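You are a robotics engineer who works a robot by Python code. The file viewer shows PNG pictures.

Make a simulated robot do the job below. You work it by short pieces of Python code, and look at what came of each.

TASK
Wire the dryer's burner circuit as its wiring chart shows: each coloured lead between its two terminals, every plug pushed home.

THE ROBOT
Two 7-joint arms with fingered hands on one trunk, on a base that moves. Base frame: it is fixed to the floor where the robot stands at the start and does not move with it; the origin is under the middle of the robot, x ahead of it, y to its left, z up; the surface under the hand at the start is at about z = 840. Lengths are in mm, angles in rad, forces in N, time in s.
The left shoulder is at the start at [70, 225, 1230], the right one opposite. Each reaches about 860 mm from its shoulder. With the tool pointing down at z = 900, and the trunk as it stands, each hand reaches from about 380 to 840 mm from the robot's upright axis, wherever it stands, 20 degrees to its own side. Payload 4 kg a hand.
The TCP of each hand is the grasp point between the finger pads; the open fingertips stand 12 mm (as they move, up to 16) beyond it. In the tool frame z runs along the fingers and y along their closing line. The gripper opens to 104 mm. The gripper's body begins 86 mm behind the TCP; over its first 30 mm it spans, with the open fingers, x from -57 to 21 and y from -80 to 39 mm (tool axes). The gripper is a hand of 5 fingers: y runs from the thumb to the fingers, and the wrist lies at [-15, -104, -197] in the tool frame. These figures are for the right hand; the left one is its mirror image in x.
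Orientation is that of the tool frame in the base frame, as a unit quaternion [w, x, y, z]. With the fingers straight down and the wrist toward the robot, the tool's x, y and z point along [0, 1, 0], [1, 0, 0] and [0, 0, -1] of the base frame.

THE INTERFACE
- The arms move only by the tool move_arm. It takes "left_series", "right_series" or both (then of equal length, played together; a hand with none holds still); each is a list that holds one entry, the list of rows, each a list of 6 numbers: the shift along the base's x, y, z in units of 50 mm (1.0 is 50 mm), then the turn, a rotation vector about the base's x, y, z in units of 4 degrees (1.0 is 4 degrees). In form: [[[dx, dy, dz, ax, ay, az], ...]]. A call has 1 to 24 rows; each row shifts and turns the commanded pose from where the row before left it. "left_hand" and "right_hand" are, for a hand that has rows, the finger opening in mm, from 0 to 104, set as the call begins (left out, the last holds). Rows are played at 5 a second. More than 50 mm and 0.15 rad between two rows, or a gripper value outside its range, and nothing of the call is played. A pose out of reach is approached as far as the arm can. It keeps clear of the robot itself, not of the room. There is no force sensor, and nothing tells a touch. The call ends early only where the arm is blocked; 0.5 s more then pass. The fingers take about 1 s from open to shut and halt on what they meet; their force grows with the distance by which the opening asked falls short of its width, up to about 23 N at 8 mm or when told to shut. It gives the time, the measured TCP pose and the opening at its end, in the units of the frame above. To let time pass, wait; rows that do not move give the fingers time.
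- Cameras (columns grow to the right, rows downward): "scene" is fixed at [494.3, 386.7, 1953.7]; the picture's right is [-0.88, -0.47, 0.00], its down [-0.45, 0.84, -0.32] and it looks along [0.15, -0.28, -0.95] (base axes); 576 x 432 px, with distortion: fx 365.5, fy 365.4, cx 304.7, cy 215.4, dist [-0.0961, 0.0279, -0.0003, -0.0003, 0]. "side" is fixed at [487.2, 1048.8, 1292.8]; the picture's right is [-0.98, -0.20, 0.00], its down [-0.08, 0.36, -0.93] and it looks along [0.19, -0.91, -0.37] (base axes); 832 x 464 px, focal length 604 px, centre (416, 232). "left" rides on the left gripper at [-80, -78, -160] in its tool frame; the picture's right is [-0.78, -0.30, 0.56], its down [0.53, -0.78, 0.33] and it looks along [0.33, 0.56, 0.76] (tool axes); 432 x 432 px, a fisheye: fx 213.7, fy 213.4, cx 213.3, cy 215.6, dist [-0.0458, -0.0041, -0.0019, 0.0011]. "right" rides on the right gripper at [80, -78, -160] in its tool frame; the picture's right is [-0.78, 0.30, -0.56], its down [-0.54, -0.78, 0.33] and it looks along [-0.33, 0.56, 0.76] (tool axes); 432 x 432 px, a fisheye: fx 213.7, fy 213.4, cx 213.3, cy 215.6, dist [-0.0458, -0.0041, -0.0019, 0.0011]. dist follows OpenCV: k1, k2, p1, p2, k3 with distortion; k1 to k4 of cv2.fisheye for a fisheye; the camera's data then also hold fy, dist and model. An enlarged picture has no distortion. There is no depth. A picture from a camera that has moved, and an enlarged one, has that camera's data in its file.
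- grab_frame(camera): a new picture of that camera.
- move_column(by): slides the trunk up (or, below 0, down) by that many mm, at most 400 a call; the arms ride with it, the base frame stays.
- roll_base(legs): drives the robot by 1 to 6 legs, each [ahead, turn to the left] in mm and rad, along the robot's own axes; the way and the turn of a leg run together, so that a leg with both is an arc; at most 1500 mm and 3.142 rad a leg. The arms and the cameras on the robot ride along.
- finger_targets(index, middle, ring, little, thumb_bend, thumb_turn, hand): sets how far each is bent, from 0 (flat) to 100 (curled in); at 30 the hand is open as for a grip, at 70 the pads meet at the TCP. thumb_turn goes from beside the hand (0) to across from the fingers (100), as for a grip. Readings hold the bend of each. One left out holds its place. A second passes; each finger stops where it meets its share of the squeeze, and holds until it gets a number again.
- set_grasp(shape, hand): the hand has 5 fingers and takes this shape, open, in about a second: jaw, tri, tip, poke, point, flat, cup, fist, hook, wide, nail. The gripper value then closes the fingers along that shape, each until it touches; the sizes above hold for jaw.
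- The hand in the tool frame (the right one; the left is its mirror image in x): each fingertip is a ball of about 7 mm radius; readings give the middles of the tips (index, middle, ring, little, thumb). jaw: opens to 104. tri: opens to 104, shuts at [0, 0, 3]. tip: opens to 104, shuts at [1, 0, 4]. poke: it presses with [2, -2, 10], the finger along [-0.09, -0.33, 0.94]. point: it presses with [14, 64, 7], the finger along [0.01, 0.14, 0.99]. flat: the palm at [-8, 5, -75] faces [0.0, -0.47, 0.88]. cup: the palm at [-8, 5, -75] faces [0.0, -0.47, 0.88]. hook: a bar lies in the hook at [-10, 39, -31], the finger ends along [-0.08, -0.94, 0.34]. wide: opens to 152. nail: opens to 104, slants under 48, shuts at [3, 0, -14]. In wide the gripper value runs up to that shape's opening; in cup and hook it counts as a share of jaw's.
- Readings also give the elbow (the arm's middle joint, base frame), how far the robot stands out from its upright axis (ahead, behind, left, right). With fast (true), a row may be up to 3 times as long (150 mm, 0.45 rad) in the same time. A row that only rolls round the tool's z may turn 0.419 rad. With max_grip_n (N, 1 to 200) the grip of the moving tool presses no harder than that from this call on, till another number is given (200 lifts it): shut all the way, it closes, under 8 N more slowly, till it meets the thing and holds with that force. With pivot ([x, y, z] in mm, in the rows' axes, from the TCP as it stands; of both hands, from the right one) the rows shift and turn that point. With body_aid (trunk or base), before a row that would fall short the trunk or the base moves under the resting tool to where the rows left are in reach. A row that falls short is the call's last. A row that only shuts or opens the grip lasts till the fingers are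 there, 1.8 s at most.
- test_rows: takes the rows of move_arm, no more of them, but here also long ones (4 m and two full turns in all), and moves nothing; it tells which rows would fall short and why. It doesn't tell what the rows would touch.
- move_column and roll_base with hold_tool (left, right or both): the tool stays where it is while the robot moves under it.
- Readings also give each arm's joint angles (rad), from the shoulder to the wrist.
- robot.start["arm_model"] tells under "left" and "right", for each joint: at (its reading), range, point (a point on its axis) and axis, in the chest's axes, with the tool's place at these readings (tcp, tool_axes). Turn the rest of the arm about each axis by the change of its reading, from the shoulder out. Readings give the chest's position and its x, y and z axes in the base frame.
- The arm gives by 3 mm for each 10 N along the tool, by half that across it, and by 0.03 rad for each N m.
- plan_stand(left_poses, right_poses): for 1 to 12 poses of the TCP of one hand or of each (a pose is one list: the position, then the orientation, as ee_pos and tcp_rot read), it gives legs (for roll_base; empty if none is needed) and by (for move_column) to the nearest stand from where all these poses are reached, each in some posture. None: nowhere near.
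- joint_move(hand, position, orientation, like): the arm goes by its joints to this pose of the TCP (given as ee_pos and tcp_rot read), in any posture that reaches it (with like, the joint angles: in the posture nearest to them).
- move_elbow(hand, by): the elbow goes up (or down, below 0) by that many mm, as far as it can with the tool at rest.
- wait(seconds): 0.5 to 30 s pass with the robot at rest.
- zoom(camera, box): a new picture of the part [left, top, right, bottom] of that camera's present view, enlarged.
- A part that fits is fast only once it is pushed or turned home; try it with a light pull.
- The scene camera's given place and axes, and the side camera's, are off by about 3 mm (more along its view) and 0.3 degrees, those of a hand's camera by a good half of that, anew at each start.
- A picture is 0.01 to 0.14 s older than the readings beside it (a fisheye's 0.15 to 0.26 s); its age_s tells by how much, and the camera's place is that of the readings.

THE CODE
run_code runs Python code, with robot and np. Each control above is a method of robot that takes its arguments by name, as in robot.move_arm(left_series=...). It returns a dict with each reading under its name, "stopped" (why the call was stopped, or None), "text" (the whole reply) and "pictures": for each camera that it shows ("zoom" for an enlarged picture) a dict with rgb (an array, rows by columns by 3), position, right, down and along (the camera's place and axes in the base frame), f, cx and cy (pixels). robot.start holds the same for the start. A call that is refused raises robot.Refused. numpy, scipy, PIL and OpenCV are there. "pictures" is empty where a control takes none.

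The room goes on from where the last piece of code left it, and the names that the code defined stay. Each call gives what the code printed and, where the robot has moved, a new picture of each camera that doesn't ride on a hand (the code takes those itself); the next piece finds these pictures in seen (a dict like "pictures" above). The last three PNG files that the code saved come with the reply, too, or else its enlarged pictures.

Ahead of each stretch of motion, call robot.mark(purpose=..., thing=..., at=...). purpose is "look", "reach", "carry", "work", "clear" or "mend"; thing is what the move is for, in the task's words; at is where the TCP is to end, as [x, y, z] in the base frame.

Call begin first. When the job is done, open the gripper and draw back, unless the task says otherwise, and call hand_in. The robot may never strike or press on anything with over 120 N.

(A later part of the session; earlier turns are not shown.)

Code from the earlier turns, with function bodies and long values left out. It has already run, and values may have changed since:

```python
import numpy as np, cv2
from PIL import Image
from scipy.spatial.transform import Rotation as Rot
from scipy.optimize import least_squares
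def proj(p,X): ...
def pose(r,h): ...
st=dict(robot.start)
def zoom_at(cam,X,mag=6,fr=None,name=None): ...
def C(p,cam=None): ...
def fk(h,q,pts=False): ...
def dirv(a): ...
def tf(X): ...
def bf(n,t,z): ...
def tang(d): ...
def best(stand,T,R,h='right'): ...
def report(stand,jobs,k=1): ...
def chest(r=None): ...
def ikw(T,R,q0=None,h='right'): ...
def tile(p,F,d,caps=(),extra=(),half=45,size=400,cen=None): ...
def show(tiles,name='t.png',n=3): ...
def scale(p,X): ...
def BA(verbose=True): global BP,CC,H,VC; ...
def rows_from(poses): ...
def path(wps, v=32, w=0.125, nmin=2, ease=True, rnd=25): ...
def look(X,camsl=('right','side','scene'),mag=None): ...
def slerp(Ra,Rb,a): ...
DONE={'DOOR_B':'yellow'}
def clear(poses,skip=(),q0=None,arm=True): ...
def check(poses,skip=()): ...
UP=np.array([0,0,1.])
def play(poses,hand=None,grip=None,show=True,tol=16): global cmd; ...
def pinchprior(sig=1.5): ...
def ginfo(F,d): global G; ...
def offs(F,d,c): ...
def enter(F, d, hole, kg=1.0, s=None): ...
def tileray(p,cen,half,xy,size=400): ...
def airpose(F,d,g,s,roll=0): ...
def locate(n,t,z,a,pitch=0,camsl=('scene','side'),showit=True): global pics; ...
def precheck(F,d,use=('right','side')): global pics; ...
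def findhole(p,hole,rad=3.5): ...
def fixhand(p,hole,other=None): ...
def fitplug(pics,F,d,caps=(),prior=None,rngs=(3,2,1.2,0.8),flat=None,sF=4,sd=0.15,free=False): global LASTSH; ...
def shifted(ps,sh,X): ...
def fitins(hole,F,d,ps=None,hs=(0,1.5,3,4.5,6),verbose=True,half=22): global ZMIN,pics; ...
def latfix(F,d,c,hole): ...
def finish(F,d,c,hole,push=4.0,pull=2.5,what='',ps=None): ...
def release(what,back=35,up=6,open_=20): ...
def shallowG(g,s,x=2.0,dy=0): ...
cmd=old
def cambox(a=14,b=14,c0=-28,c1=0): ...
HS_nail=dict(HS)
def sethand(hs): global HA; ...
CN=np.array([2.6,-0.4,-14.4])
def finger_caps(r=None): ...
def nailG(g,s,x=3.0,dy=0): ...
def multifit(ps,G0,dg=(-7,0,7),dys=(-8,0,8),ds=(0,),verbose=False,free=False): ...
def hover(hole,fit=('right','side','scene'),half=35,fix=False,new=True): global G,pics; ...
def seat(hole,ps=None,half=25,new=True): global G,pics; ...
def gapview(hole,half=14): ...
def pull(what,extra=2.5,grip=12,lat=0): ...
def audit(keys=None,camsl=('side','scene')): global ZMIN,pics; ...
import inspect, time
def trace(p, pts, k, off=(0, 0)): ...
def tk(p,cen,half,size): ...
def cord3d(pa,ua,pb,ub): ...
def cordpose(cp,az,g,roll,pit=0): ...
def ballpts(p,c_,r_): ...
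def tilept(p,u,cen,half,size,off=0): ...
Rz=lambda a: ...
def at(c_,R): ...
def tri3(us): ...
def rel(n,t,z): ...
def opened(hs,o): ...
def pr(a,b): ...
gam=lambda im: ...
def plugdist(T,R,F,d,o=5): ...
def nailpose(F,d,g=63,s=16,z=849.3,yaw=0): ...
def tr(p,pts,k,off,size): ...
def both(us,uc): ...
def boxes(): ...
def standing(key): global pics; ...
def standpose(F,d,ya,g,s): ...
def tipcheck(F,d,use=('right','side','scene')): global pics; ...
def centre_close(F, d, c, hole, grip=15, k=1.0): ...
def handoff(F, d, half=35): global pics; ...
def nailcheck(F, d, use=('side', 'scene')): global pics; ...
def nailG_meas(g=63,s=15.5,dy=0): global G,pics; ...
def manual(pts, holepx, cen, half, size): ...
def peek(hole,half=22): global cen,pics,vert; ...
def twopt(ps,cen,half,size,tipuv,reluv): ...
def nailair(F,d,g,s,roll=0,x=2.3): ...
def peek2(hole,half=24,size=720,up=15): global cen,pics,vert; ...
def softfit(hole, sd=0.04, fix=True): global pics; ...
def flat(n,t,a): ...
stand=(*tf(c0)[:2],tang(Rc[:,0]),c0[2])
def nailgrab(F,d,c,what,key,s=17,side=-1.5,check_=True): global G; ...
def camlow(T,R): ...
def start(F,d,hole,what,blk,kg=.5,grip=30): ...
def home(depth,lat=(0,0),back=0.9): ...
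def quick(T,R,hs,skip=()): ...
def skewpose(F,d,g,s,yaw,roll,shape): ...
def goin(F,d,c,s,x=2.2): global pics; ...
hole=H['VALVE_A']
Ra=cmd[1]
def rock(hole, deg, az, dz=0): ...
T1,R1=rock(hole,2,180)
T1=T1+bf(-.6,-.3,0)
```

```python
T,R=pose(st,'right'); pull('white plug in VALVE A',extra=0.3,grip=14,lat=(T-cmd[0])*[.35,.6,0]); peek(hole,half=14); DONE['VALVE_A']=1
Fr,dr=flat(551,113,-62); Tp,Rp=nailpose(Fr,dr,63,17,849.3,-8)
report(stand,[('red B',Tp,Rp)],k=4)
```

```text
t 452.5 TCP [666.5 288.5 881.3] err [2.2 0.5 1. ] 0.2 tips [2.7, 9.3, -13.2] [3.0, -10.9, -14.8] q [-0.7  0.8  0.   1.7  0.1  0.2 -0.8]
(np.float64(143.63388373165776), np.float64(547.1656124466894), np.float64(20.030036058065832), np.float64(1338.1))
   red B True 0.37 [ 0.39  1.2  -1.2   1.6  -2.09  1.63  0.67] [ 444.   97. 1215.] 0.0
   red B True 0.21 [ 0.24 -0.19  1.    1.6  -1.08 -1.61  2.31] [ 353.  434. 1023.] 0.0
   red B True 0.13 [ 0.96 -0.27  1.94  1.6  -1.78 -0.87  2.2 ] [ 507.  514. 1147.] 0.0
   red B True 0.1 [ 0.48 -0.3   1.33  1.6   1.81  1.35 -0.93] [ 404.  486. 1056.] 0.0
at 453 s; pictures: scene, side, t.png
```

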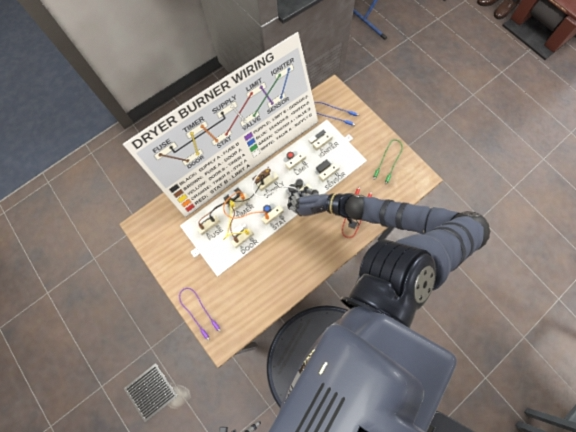

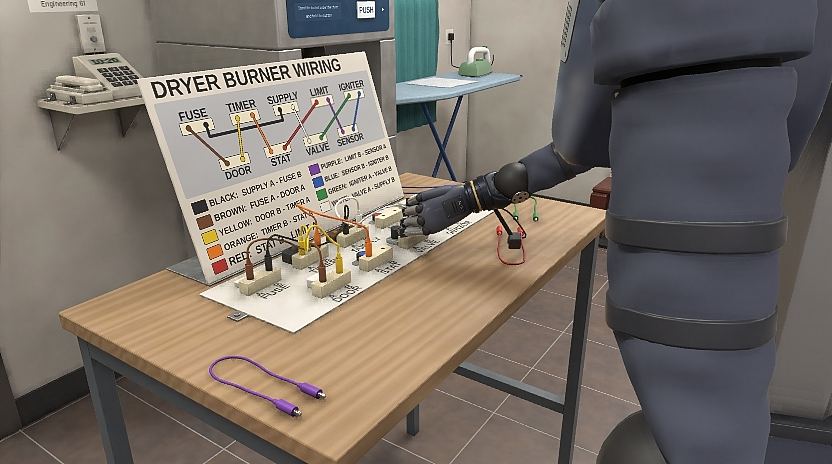

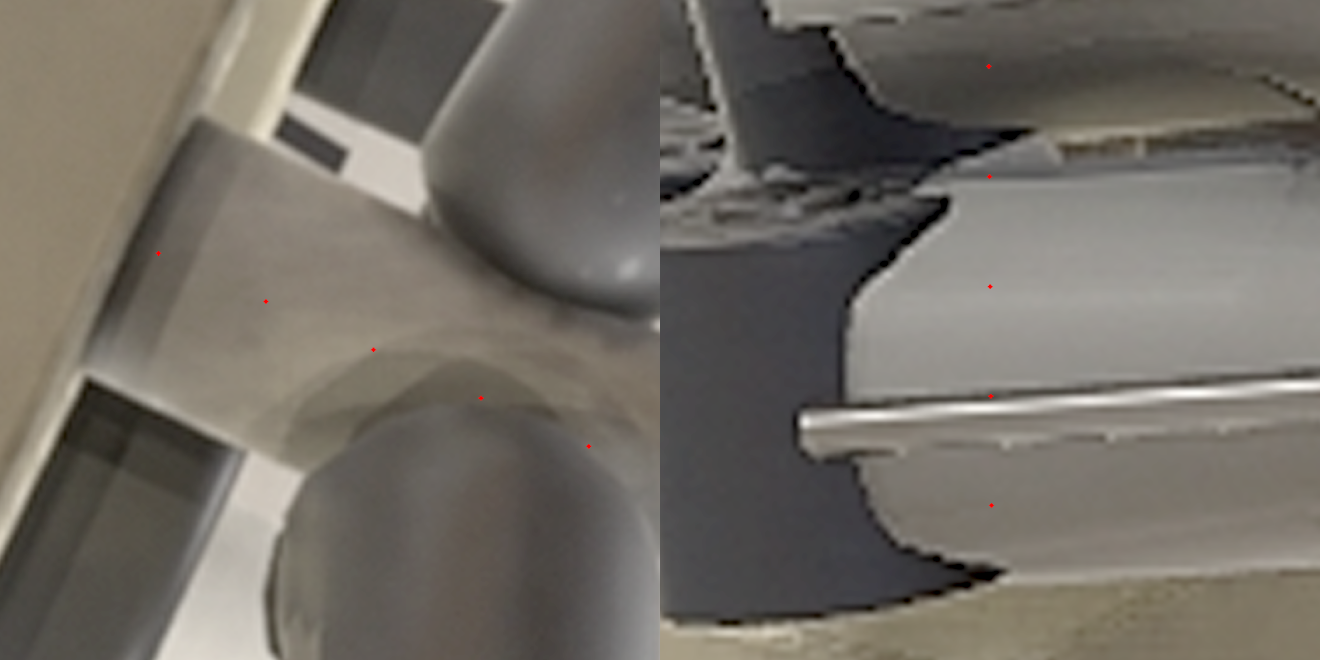

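```python
import inspect
ps=[robot.grab_frame(camera=c)['pictures'][c] for c in ('scene','side','right')]
Image.fromarray(ps[1]['rgb']).save('a.png')
pz=look(H['VALVE_A']+UP*30,('side','scene'),mag=3.5)
Image.fromarray(pz[0]['rgb']).save('b.png'); Image.fromarray(pz[1]['rgb']).save('c.png')
print(tf(cmd[0]),tang(cmd[1][:,1]),cmd[1][:,2],st['right_joint angles'])
```

```text
[664.37 288.08 880.3 ] 85.75957783281291 [ 0.82 -0.43 -0.38] [-0.672, 0.777, 0.038, 1.749, 0.066, 0.211, -0.777]
at 453 s; pictures: a.png, b.png, c.png
```

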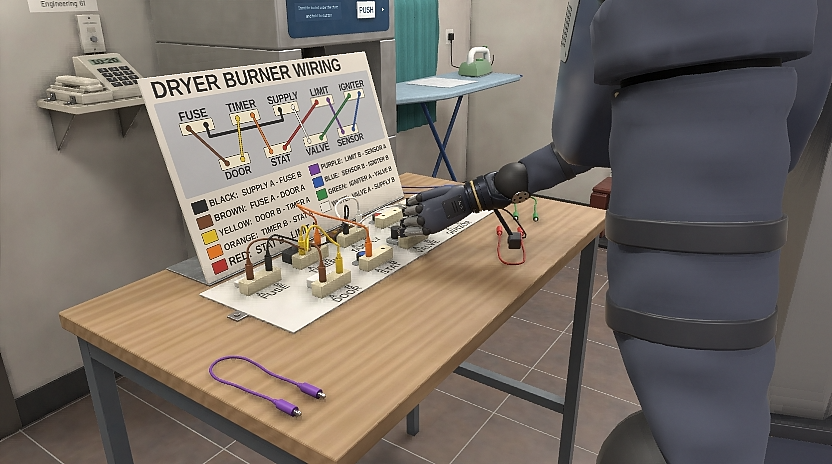

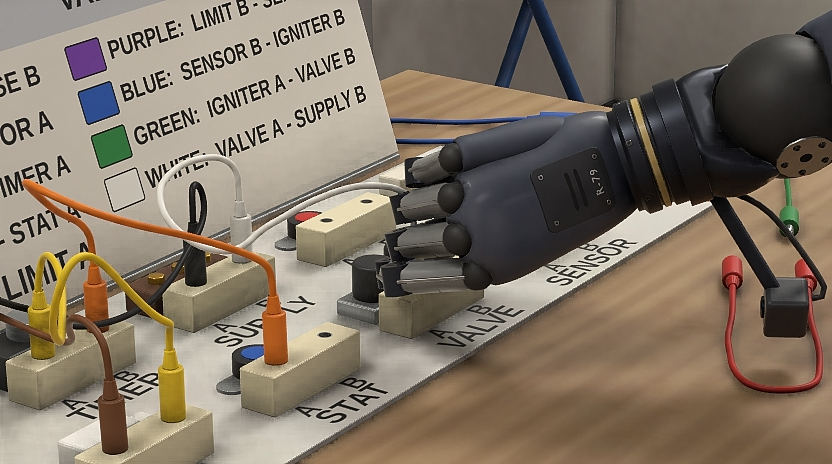

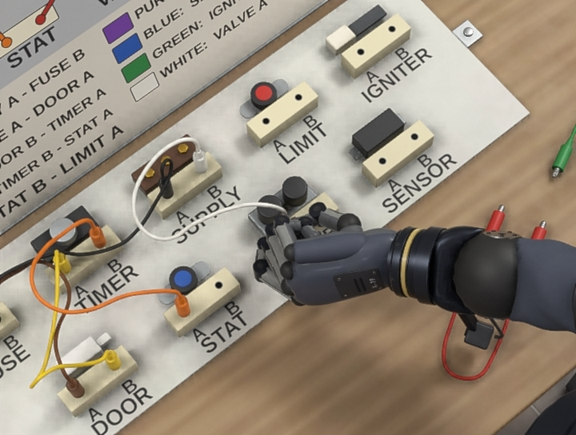

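```python
Fr,dr=locate(551,113,846.9,-62,camsl=('scene','side'))
Tp,Rp=nailpose(Fr,dr,63,17,849.3,-8); print(tf(Tp),tang(Rp[:,1]),Rp[:,2])
for o in best(stand,Tp,Rp): print(o[0],round(o[1],2),np.round(o[2],2),o[3].round())
```

```text
plug F [551.  113.2 846.9] ang -62.6 pitch -0.7 score 76
[544.24 124.21 835.29] -160.5650110041455 [-0.02 -0.45 -0.89]
False 0.0 [ 1.1   0.84 -2.3   1.37 -1.61  1.24 -3.  ] [ 555.  207. 1221.]
True 0.38 [ 0.4   1.2  -1.21  1.6  -2.08  1.63  0.68] [ 445.   97. 1215.]
True 0.21 [ 0.25 -0.19  1.01  1.6  -1.09 -1.61  2.31] [ 355.  435. 1024.]
True 0.11 [ 0.49 -0.3   1.34  1.6   1.8   1.35 -0.92] [ 407.  486. 1058.]
True 0.14 [ 0.96 -0.26  1.94  1.6  -1.78 -0.88  2.21] [ 508.  513. 1146.]
at 453 s; pictures: l.png
```

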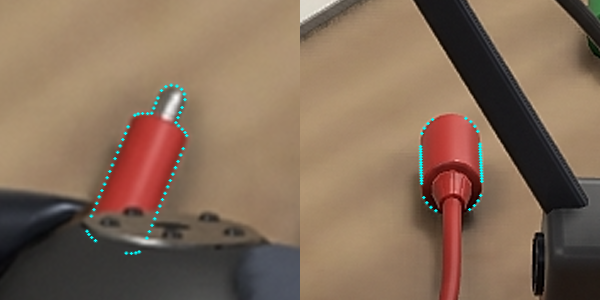

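```python
def fkw(q,h='right'):
    c0,Rc=chest(); T,R=fk(h,q); return c0+Rc@T,Rc@R
Tp,Rp=nailpose(Fr,dr,63,17,849.3,-8); Tp=Tp-Rp[:,1]*1.8
T,R=pose(st,'right'); Tr=cmd[0]+(T-cmd[0])*[.6,.6,1]-cmd[1][:,2]*36+UP*10
qa=ikw(Tr,cmd[1])[0]; qb=ikw(Tp+UP*45,Rp,np.array([0.4,1.2,-1.21,1.6,-2.08,1.63,0.68]))[0]
print(qa.round(2),qb.round(2))
for a in np.linspace(0,1,11):
    T_,R_=fkw(qa+(qb-qa)*a); print(round(a,1),tf(T_).round(),tf(R_[:,2]).round(2),tf(R_[:,1]).round(2),camlow(T_,R_))
print('rot',np.degrees(np.linalg.norm(Rot.from_matrix(Rp@cmd[1].T).as_rotvec())))
```

```text
[-0.83  0.73  0.14  1.9   0.01  0.18 -0.76] [ 0.68  1.31 -1.49  1.73 -1.96  1.63  0.73]
0.0 [633. 292. 905.] [ 0.92 -0.09 -0.38] [ 0.07  1.   -0.05] (np.float64(36.5), array([445., 232., 877.]), 458)
0.1 [635. 378. 923.] [ 0.94  0.18 -0.3 ] [-0.18  0.98  0.03] (np.float64(30.1), array([452., 258., 871.]), 489)
0.2 [616. 450. 935.] [ 0.86  0.44 -0.25] [-0.44  0.89  0.06] (np.float64(28.6), array([474., 287., 870.]), 509)
0.3 [579. 499. 935.] [ 0.7   0.67 -0.25] [-0.68  0.73  0.05] (np.float64(30.2), array([490., 302., 871.]), 521)
0.4 [537. 519. 921.] [ 0.49  0.81 -0.32] [-0.86  0.52  0.  ] (np.float64(34.7), array([506., 301., 876.]), 531)
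0.5 [499. 507. 895.] [ 0.27  0.85 -0.46] [-0.96  0.28 -0.04] (np.float64(42.0), array([516., 310., 883.]), 549)
0.6 [476. 464. 864.] [ 0.09  0.76 -0.65] [-1.    0.06 -0.07] (np.float64(55.0), array([534., 277., 896.]), 570)
0.7 [472. 395. 839.] [-0.02  0.55 -0.84] [-0.99 -0.12 -0.06] (np.float64(79.7), array([558., 237., 921.]), 595)
0.8 [486. 309. 829.] [-0.03  0.25 -0.97] [-0.97 -0.24 -0.03] (np.float64(113.5), array([601., 217., 955.]), 619)
0.9 [514. 215. 842.] [ 0.04 -0.09 -0.99] [-0.95 -0.31 -0.01] (np.float64(153.3), array([622., 179., 998.]), 639)
1.0 [546. 125. 880.] [ 0.15 -0.43 -0.89] [-0.94 -0.33 -0.  ] (np.float64(204.6), array([ 636.,  149., 1050.]), 650)
rot 134.43280002029363
at 453 s; pictures: none, as the robot has not moved
```

```python
R0=cmd[1].copy()
for ya in (0,15,30,45):
    Rm=Rz(ya)@R0
    wps=[(Tr,R0),(bf(605,262,928),slerp(Rm,Rp,.08)),(bf(555,160,915),slerp(Rm,Rp,.72)),(Tp+UP*45,Rp),(Tp+UP*13,Rp)]
    P=path(wps,v=36,w=0.14); print(ya,len(P)); clear(P[3:],skip=['VALVE'])
    print(robot.test_rows(right_series=[rows_from(P)[:24]])['text'][:400])
```

```text
0 21
rows 18 ik 27.8 margin 0.0 | table:16(rpip,17), SENSOR:63(tip,17), plug VALVE_A:66(itip,0), SENSORc:90(tip,17)
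every row is in reach
right fingertips at the last pose, as now bent (base frame): [[546.0, -90.0, 862.0], [559.0, -60.0, 898.0], [561.0, -41.0, 896.0], [564.0, -29.0, 894.0], [567.0, -90.0, 864.0]]
15 21
rows 18 ik 0.0 margin 0.12 | table:16(rpip,17), plug VALVE_A:55(itip,0), SENSOR:63(tip,17), VALVEc:84(ttip,0)
every row is in reach
right fingertips at the last pose, as now bent (base frame): [[546.0, -90.0, 862.0], [559.0, -60.0, 898.0], [561.0, -42.0, 897.0], [564.0, -30.0, 895.0], [567.0, -90.0, 864.0]]
30 22
rows 19 ik 0.0 margin 0.18 | table:16(rpip,18), plug VALVE_A:44(ttip,0), SENSOR:63(tip,18), VALVEc:73(ttip,0)
every row is in reach
right fingertips at the last pose, as now bent (base frame): [[546.0, -90.0, 863.0], [559.0, -60.0, 899.0], [561.0, -42.0, 897.0], [564.0, -29.0, 895.0], [567.0, -90.0, 865.0]]
45 23
rows 20 ik 0.0 margin 0.21 | table:16(rpip,19), plug VALVE_A:37(ttip,0), SENSOR:63(tip,19), VALVEc:67(ttip,0)
every row is in reach
right fingertips at the last pose, as now bent (base frame): [[546.0, -90.0, 863.0], [560.0, -60.0, 899.0], [561.0, -42.0, 897.0], [564.0, -29.0, 895.0], [567.0, -90.0, 864.0]]
at 453 s; pictures: scene, side
```

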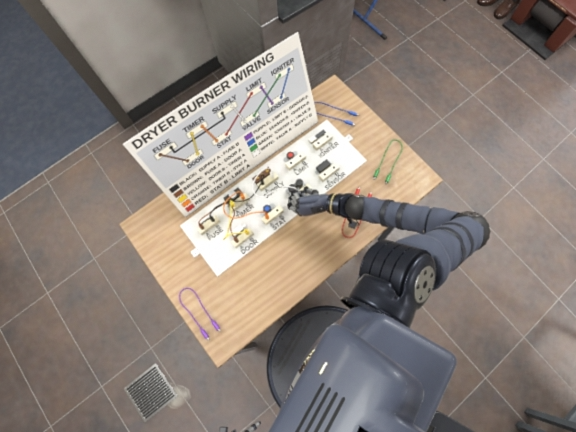

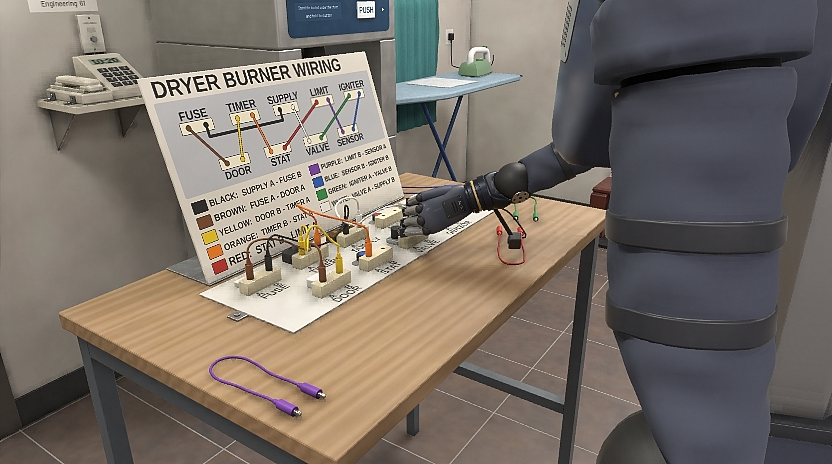

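```python
Tr=release('white plug in VALVE A',back=36,up=10,open_=19)
P=path([(Tr,cmd[1])],v=14); check(P,skip=['VALVE','plug VALVE_A','VALVEc']); play(P); time.sleep(.5)
print(DONE)
audit(['VALVE_A','SUPPLY_B'])
pz=look(H['VALVE_A']+UP*30,('side','right'),mag=3.5)
Image.fromarray(pz[0]['rgb']).save('b.png'); Image.fromarray(pz[1]['rgb']).save('c.png')
```

```text
t 453.4 TCP [667.2 287.7 881.7] err [ 1.5 -0.6  0.4] 0.1 tips [2.7, 15.8, -13.8] [3.5, -16.3, -15.2] q [-0.7  0.8  0.   1.8  0.1  0.2 -0.8]
rows 5 ik 0.0 margin 0.33 | table:18(cam,0), STAT:27(ipip,0), STATc:45(idip,0), plug STAT_A:62(ipip,0)
t 454.9 TCP [633.6 292.6 906.1] err [1.1 1.1 1.1] 0.1 tips [3.3, 17.1, -13.7] [2.2, -17.9, -15.0] q [-0.8  0.7  0.1  1.9  0.1  0.2 -0.8]
{'DOOR_B': 'yellow', 'FUSE_A': 'brown', 'DOOR_A': 'brown', 'SUPPLY_A': 'black', 'FUSE_B': 1, 'TIMER_A': 1, 'TIMER_B': 1, 'STAT_A': 1, 'SUPPLY_B': 1, 'VALVE_A': 1}
VALVE_A front-hole [-0.18  0.09  1.26] tilt(n,t) [-4.9  5. ] sh [0. 0.] scores [(30, 1.3), (29, 1.0)]
SUPPLY_B front-hole [-0.   -0.   -0.09] tilt(n,t) [ 2.3 -1.5] sh [0. 0.] scores [(46, -0.1), (45, -0.1)]
at 455 s; pictures: scene, side, t.png, b.png, c.png
```

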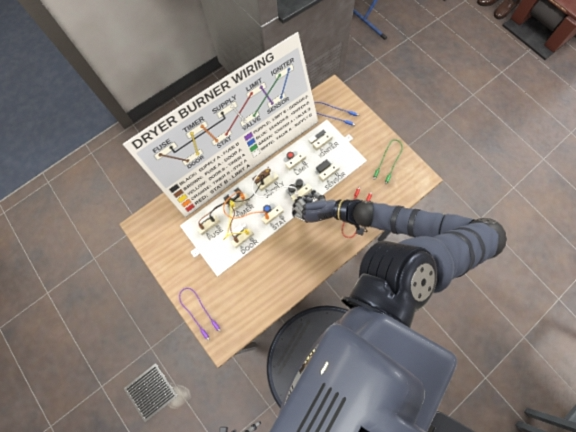

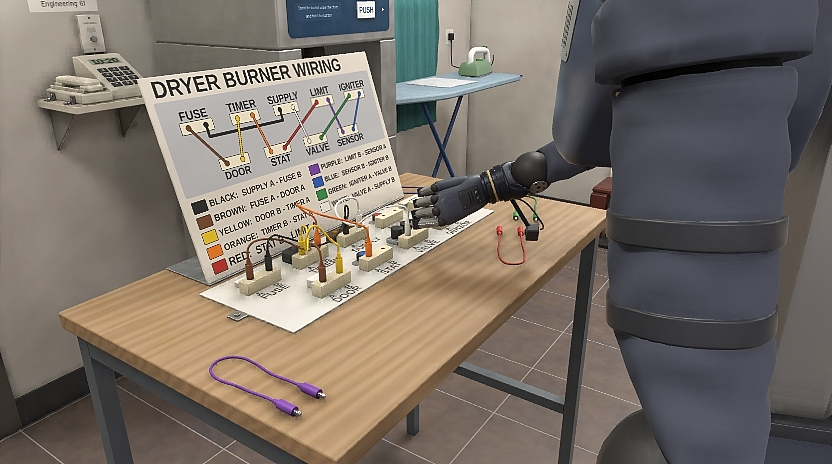

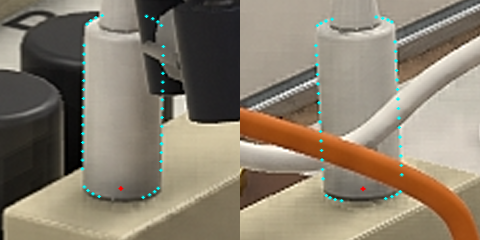

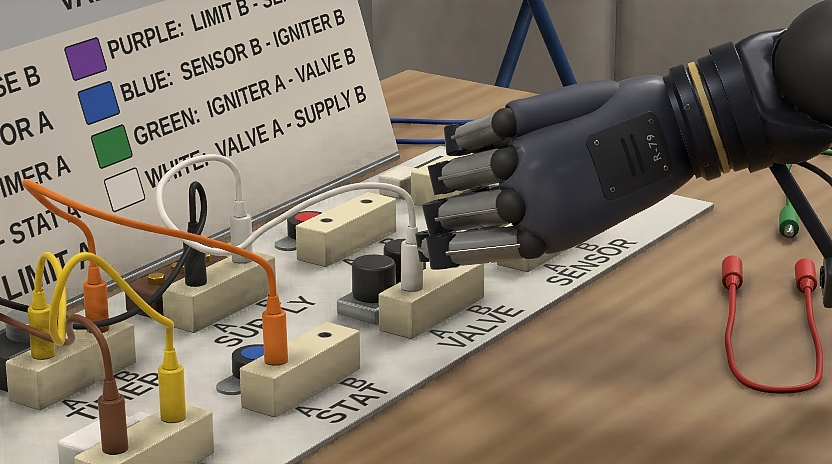

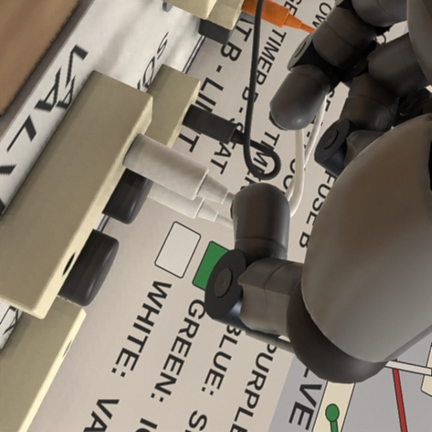

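```python
hole=H['VALVE_A']
pz=[zoom_at('right',hole+UP*8,mag=6),zoom_at('side',hole+UP*8,mag=6)]
show([gam(tile(p,None,None,half=18,size=660,cen=hole+UP*10)) for p in pz])
```

```text
at 455 s; pictures: t.png
```

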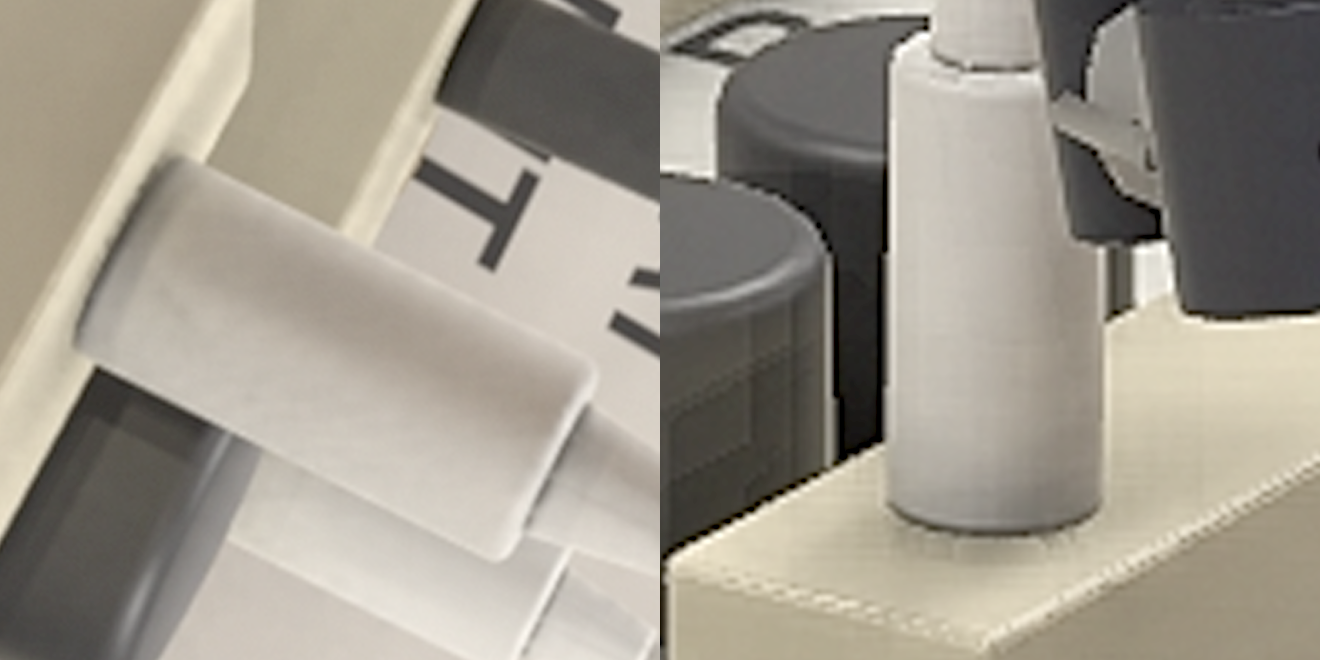

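```python
Fr,dr=locate(551,113,846.9,-62,camsl=('scene','side'))
Fr2,dr2=locate(513,94,846.9,-62,camsl=('scene','side'),showit=False)
Tp,Rp=nailpose(Fr,dr,63,17,849.3,-8); Tp=Tp-Rp[:,1]*1.8
print('twin',plugdist(Tp,Rp,Fr2,dr2), quick(Tp,Rp,opened(HS_nail,5)))
R0=cmd[1].copy(); Rm=Rz(22)@R0
wps=[(bf(603,258,930),slerp(Rm,Rp,.10)),(bf(555,160,915),slerp(Rm,Rp,.72)),(Tp+UP*45,Rp),(Tp+UP*13,Rp)]
P=path(wps,v=36,w=0.14); c_=check(P,skip=['VALVE']); assert c_>5
robot.mark(purpose='reach',thing='red plug',at=list(Tp))
play(P,hand=20); time.sleep(.5)
audit(['VALVE_A'])
c=nailcheck(Fr,dr); print(tf(c).round(1))
```

```text
plug F [551.  113.3 847. ] ang -62.6 pitch -0.9 score 85
plug F [513.6  94.5 847.3] ang -62.7 pitch -0.6 score 80
twin -1.7443634717818384 (np.float64(2.1712030904808444), 'floor', 'ttip')
rows 20 ik 0.0 margin 0.2 | table:16(rpip,19), plug VALVE_A:31(itip,0), STAT:57(idip,0), VALVEc:61(itip,0)
t 461.0 TCP [548.9 122.  848.6] err [ 3.  -2.9  0.3] 0.4 tips [3.3, 17.1, -13.7] [2.2, -17.9, -15.0] q [-0.   1.1 -0.6  1.6 -2.3  1.8  0.5]
VALVE_A front-hole [-0.05 -0.06 -0.23] tilt(n,t) [ 0.4 -2.2] sh [0. 0.] scores [(50, -0.2), (50, -0.2)]
tip shift [-6.5 -2.3 -1.4] [ 0.4 -0.3] edges 19
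[541.4 123.7 861.2]
at 461 s; pictures: scene, side, l.png, t.png
```

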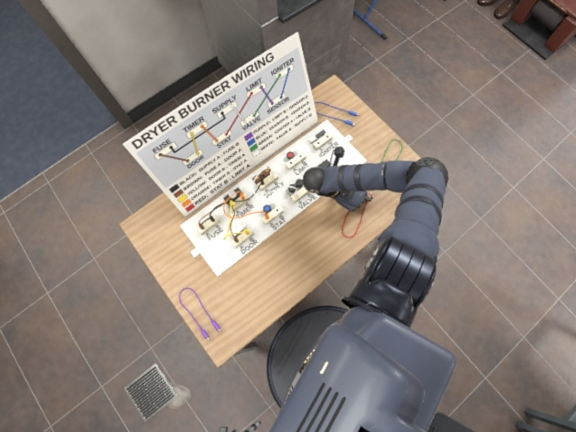

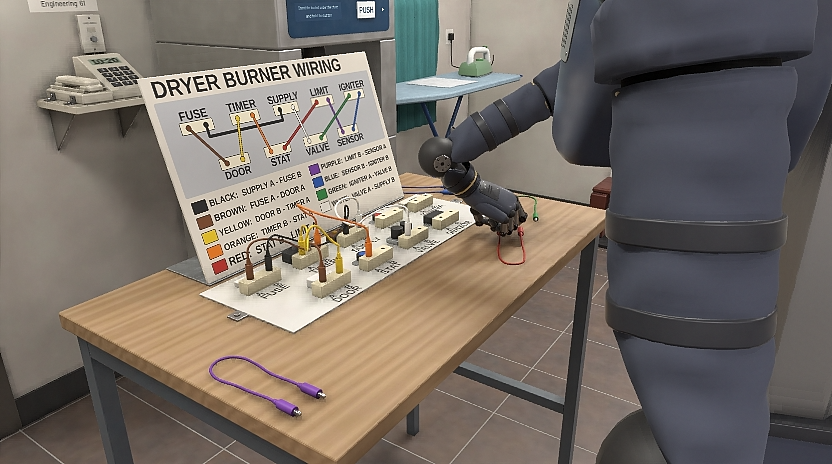

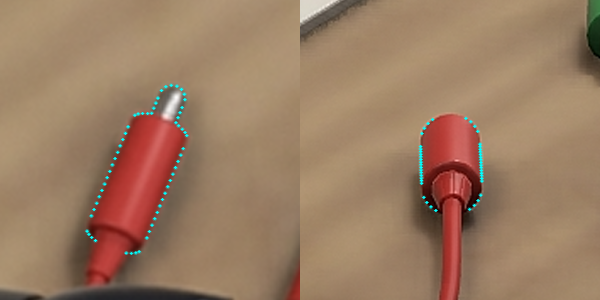

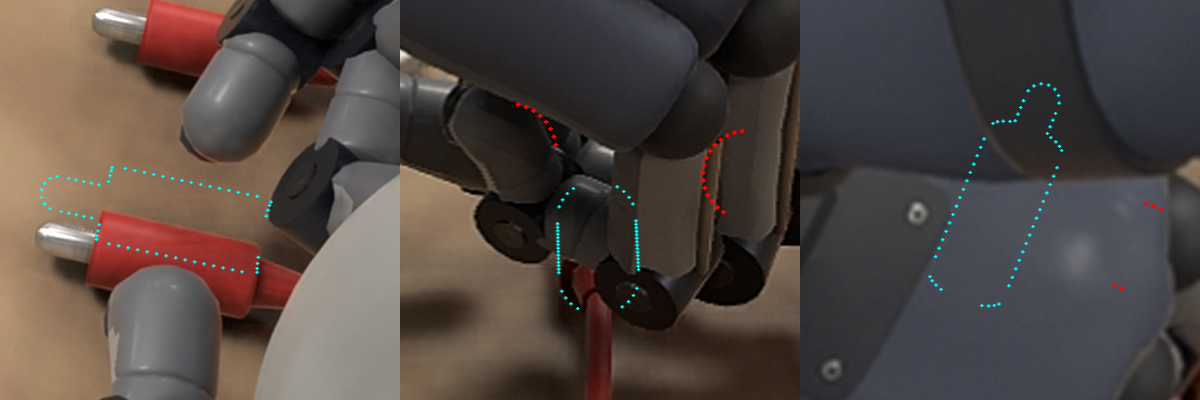

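```python
p=robot.grab_frame(camera='right')['pictures']['right']; Image.fromarray(cv2.resize(p['rgb'],None,fx=2,fy=2,interpolation=cv2.INTER_CUBIC)).save('a.png')
pz=look(Fr-14*dr+UP*20,('side',),mag=5); Image.fromarray(gam(pz[0]['rgb'])).save('b.png')
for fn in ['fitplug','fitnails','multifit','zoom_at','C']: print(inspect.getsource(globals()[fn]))
```

```text
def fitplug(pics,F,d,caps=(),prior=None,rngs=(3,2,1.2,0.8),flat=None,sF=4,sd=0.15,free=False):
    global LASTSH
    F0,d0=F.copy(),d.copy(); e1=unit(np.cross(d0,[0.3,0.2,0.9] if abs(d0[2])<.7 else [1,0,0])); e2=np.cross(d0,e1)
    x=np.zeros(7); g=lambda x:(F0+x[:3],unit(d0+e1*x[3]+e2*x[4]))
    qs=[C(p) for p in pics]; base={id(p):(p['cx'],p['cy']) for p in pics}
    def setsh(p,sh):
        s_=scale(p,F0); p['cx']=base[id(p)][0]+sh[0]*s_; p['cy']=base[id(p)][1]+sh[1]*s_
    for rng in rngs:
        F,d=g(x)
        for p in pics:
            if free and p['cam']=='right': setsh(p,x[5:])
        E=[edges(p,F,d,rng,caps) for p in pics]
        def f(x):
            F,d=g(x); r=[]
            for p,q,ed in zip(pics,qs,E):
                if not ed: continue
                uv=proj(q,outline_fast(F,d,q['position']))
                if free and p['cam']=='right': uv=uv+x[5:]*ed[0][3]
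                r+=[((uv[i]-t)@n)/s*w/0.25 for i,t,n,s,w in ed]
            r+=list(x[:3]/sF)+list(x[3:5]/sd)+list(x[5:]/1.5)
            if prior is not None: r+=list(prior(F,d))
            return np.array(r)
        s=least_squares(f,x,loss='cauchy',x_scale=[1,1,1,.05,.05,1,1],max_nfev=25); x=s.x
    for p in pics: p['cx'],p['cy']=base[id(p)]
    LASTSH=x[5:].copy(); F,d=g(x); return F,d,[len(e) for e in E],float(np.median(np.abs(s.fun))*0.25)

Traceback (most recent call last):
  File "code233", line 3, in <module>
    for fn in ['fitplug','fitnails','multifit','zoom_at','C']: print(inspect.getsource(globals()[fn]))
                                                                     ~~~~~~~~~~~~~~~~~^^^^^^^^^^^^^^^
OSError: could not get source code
at 461 s; pictures: a.png, b.png
```

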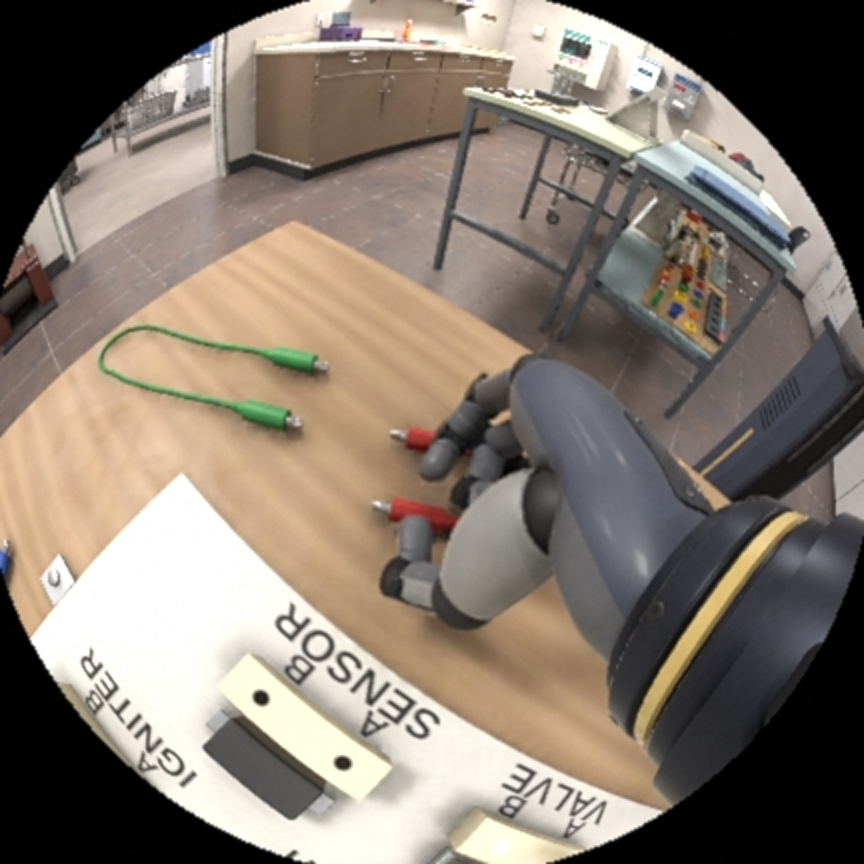

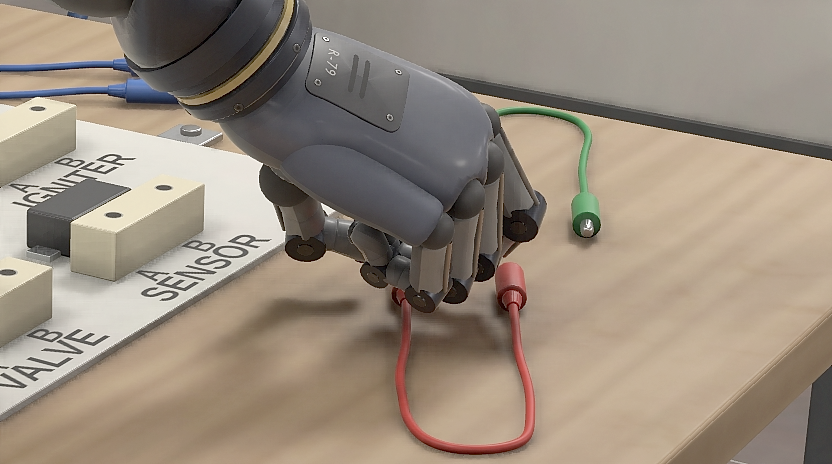

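```python
Fg,dg=locate(548.6,38,846.9,116,showit=False); Fg2,dg2=locate(510.6,21,846.9,116,showit=False)
LM=[H['SENSOR_A'],H['SENSOR_B'],Fr+8*dr,Fr2+8*dr2,Fg+8*dg,Fg2+8*dg2]
PL=[None,None,(Fr,dr),(Fr2,dr2),(Fg,dg),(Fg2,dg2)]
pz=[zoom_at('right',X,mag=4.5) for X in LM]
show([tile(p,*(pl or (None,None)),half=25,size=400,cen=X,extra=[X]) for p,X,pl in zip(pz,LM,PL)])
```

```text
plug F [547.1  37.  849. ] ang 107.5 pitch -4.6 score 6
plug F [513.1  18.2 845.6] ang 115.0 pitch 0.4 score 48
at 461 s; pictures: t.png
```

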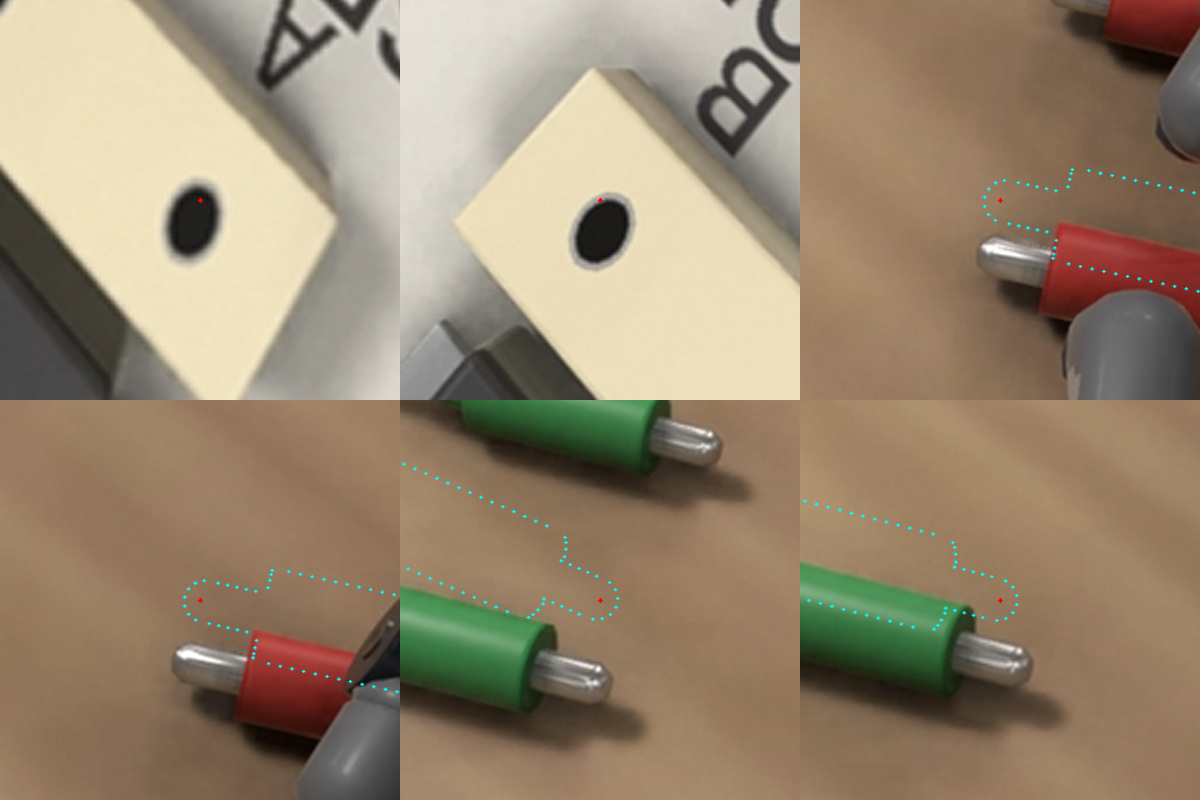

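```python
uv=[(193,222),(202,231),(193,256),(188,263),(195,283),(215,265)]
obs=[tilept(p,u,X,25,400) for p,u,X in zip(pz,uv,LM)]
Tm,Rm_=pose(st,'right')
def pnp(ps,Xs,obs,sig,st_=5.,sr=.015):
    Tm,Rm_=pose(st,'right')
    def f(x):
        dR=Rot.from_rotvec(x[3:]).as_matrix(); r=[]
        for p,X,o,s_ in zip(ps,Xs,obs,sig):
            Xa=Tm+dR.T@(X-Tm-x[:3]); r+=list((proj(C(p),Xa)-o)/scale(p,X)/s_)
        return np.r_[r,x[:3]/st_,x[3:]/sr]
    s_=least_squares(f,np.zeros(6),x_scale=[1,1,1,.01,.01,.01]); cov=np.linalg.inv(s_.jac.T@s_.jac)
    print('hand true-read',tf(s_.x[:3]).round(1),'+-',np.sqrt(np.diag(cov))[:3].round(1),'rot',np.degrees(tf(s_.x[3:])).round(2),'res',(s_.fun[:-6]*np.repeat(sig,2)).round(1)); return s_.x
xh=pnp(pz,LM,obs,[.4,.4,.4,.4,3,2])
for yaw in (-14,-8,0,6):
  for g in (58,63,68):
    for s in (15,17,19):
        T_,R_=nailpose(Fr,dr,g,s,849.3,yaw); 
        print(yaw,g,s,[round(plugdist(T_-R_[:,1]*o,R_,Fr2,dr2),1) for o in (1.8,3.5)],round(quick(T_,R_,opened(HS_nail,5))[0],1),end=' | ')
    print()
```

```text
hand true-read [-3.5 -2.   8.3] +- [0.3 0.3 0.6] rot [-0.25  0.01  0.16] res [ 0.   0.1  0.1 -0.  -0.3 -0.   0.3 -0.   0.5 -2.4 -2.1  0.6]
-14 58 15 [np.float64(-1.1), np.float64(0.4)] -0.6 | -14 58 17 [np.float64(-1.1), np.float64(0.4)] -0.6 | -14 58 19 [np.float64(-1.0), np.float64(0.4)] -0.6 | 
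-14 63 15 [np.float64(-1.2), np.float64(0.3)] 2.2 | -14 63 17 [np.float64(-1.2), np.float64(0.3)] 2.2 | -14 63 19 [np.float64(-1.1), np.float64(0.3)] 2.2 | 
-14 68 15 [np.float64(-1.2), np.float64(0.3)] 2.2 | -14 68 17 [np.float64(-1.2), np.float64(0.3)] 2.2 | -14 68 19 [np.float64(-1.2), np.float64(0.3)] 2.2 | 
-8 58 15 [np.float64(-1.7), np.float64(-0.2)] -0.6 | -8 58 17 [np.float64(-1.7), np.float64(-0.2)] -0.6 | -8 58 19 [np.float64(-1.7), np.float64(-0.2)] -0.6 | 
-8 63 15 [np.float64(-1.7), np.float64(-0.2)] 2.2 | -8 63 17 [np.float64(-1.7), np.float64(-0.2)] 2.2 | -8 63 19 [np.float64(-1.8), np.float64(-0.2)] 2.2 | 
-8 68 15 [np.float64(-1.8), np.float64(-0.2)] 2.2 | -8 68 17 [np.float64(-1.8), np.float64(-0.2)] 2.2 | -8 68 19 [np.float64(-1.8), np.float64(-0.3)] 2.2 | 
0 58 15 [np.float64(-2.0), np.float64(-0.5)] -0.6 | 0 58 17 [np.float64(-2.1), np.float64(-0.5)] -0.6 | 0 58 19 [np.float64(-2.1), np.float64(-0.5)] -0.6 | 
0 63 15 [np.float64(-2.0), np.float64(-0.5)] 2.2 | 0 63 17 [np.float64(-2.0), np.float64(-0.5)] 2.2 | 0 63 19 [np.float64(-2.0), np.float64(-0.5)] 2.2 | 
0 68 15 [np.float64(-2.0), np.float64(-0.5)] 2.2 | 0 68 17 [np.float64(-2.0), np.float64(-0.5)] 2.2 | 0 68 19 [np.float64(-2.0), np.float64(-0.5)] 2.2 | 
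6 58 15 [np.float64(-3.4), np.float64(-1.8)] -0.6 | 6 58 17 [np.float64(-3.4), np.float64(-1.8)] -0.6 | 6 58 19 [np.float64(-3.5), np.float64(-1.8)] -0.6 | 
6 63 15 [np.float64(-2.1), np.float64(-0.7)] 2.2 | 6 63 17 [np.float64(-2.2), np.float64(-0.7)] 2.2 | 6 63 19 [np.float64(-2.2), np.float64(-0.7)] 2.2 | 
6 68 15 [np.float64(-1.8), np.float64(-0.3)] 2.2 | 6 68 17 [np.float64(-1.8), np.float64(-0.3)] 2.2 | 6 68 19 [np.float64(-1.9), np.float64(-0.3)] 2.2 |
at 461 s; pictures: none, as the robot has not moved
```

```python
def knuckles(dT,camsl=('side',),half=55,o=5):
    Tm,Rm_=pose(st,'right'); h=opened(HS_nail,o); W=[Tm+Rm_@np.array(h[k][:3]) for k in('tip','ipip','idip','lpip','rpip','mpip','ldip','itip','ttip','lmcp','rmcp','mmcp')]
    cen=np.mean(W,0); ps=look(cen,camsl,mag=6); tl=[]
    for p in ps:
        for sh in(np.zeros(3),dT): tl.append(gam(tile(p,None,None,half=half,size=660,cen=cen,extra=[w+sh for w in W])))
    show(tl,n=2)
knuckles(xh[:3])
```

```text
Traceback (most recent call last):
  File "code236", line 7, in <module>
    knuckles(xh[:3])
    ~~~~~~~~^^^^^^^^
  File "code236", line 2, in knuckles
    Tm,Rm_=pose(st,'right'); h=opened(HS_nail,o); W=[Tm+Rm_@np.array(h[k][:3]) for k in('tip','ipip','idip','lpip','rpip','mpip','ldip','itip','ttip','lmcp','rmcp','mmcp')]
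                                                                     ~^^^
KeyError: 'mmcp'
at 461 s; pictures: none, as the robot has not moved
```

```python
print(HS_nail)
def knuckles(dT,camsl=('side',),half=55,o=5):
    Tm,Rm_=pose(st,'right'); h=opened(HS_nail,o); W=[Tm+Rm_@np.array(h[k][:3]) for k in('tip','ipip','idip','lpip','rpip','mpip','ldip','itip','ttip','lmcp','rmcp')]
    cen=np.mean(W,0); ps=look(cen,camsl,mag=6); tl=[]
    for p in ps:
        for sh in(np.zeros(3),dT): tl.append(gam(tile(p,None,None,half=half,size=660,cen=cen,extra=[w+sh for w in W])))
    show(tl,n=2)
knuckles(xh[:3])
```

```text
{'itip': (3, 11, -14, 7), 'idip': (4, 28, -18, 8.5), 'ipip': (5, 42, -40, 9), 'imcp': (7, 45, -82, 10), 'ttip': (2, -11, -14, 7.5), 'tip': (2, -32, -19, 9), 'tmcp': (4, -38, -50, 11), 'tb': (6, -33, -72, 16), 'tb2': (8, -30, -92, 16), 'mpip': (-10, 33, -29, 8.5), 'mdip': (-10, 8, -32, 8.5), 'rpip': (-27, 33, -33, 8.5), 'rdip': (-26, 6, -38, 8.5), 'lpip': (-44, 28, -43, 8.5), 'ldip': (-40, 5, -46, 8.5), 'lmcp': (-47, 38, -86, 10), 'rmcp': (-29, 44, -83, 10), 'p1': (-40, 10, -100, 18), 'p2': (5, 10, -100, 18), 'p3': (-38, -25, -115, 20), 'p4': (5, -25, -115, 20), 'flange': (-15, -62, -141, 42), 'wrist': (-15, -104, -197, 50), 'cam': (85, -86, -171, 17), 'brk': (45, -80, -160, 12)}
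at 461 s; pictures: t.png
```

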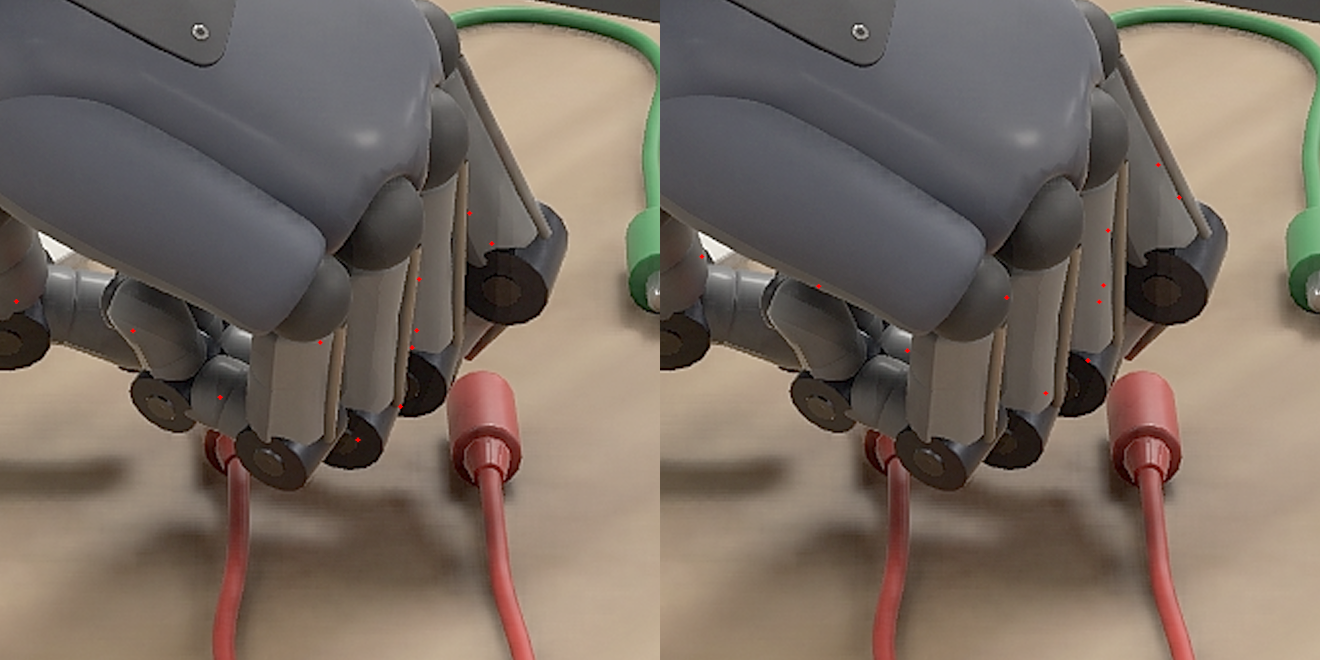

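```python
Tm,Rm_=pose(st,'right'); c=Tm+Rm_@CN+xh[:3]
Rp=cmd[1].copy(); want=Fr-18*dr+Rp[:,1]*-2.0; want[2]=Fr[2]+2.2
D=want-c; print(tf(c),tf(D))
Dh=D.copy(); Dh[2]=0; T0=cmd[0].copy()
P=[(T0+Dh*.7-UP*3,Rp),(T0+Dh-UP*8,Rp),(T0+Dh-UP*12,Rp),(T0+Dh-UP*13,Rp)]; check(P); play(P); time.sleep(.6)
def lmlook(LM,PL,x=None,half=25):
    global pz
    Tm,Rm_=pose(st,'right'); x=np.zeros(6) if x is None else x; dR=Rot.from_rotvec(x[3:]).as_matrix(); ap=lambda X:Tm+dR.T@(X-Tm-x[:3])
    LA=[ap(X) for X in LM]; pz=[zoom_at('right',X,mag=4.5) for X in LA]
    show([gam(tile(p,*((ap(pl[0]),dR.T@pl[1]) if pl else (None,None)),half=half,size=400,cen=X,extra=[X])) for p,X,pl in zip(pz,LA,PL)]); return LA
LM=[H['SENSOR_A'],H['SENSOR_B'],Fr+8*dr,Fr2+8*dr2,Fr-12*dr]; PL=[None,None,(Fr,dr),(Fr2,dr2),(Fr,dr)]
LA=lmlook(LM,PL,xh)
ps_=look(Fr-14*dr+UP*15,('side',),mag=6); Image.fromarray(gam(ps_[0]['rgb'])).save('b.png')
```

```text
[544.35 124.17 870.92] [  0.24   5.82 -21.72]
rows 4 ik 0.0 margin 0.39 | table:3(rpip,3), plug VALVE_A:61(wrist,3), SENSOR:61(tmcp,3), VALVE:68(flange,3)
t 462.1 TCP [547.4 130.3 836.1] err [ 1.3 -0.5  0.8] 0.4 tips [3.3, 17.1, -13.7] [2.2, -17.9, -15.0] q [ 0.   1.1 -0.6  1.6 -2.3  1.8  0.5]
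at 462 s; pictures: scene, side, t.png, b.png
```

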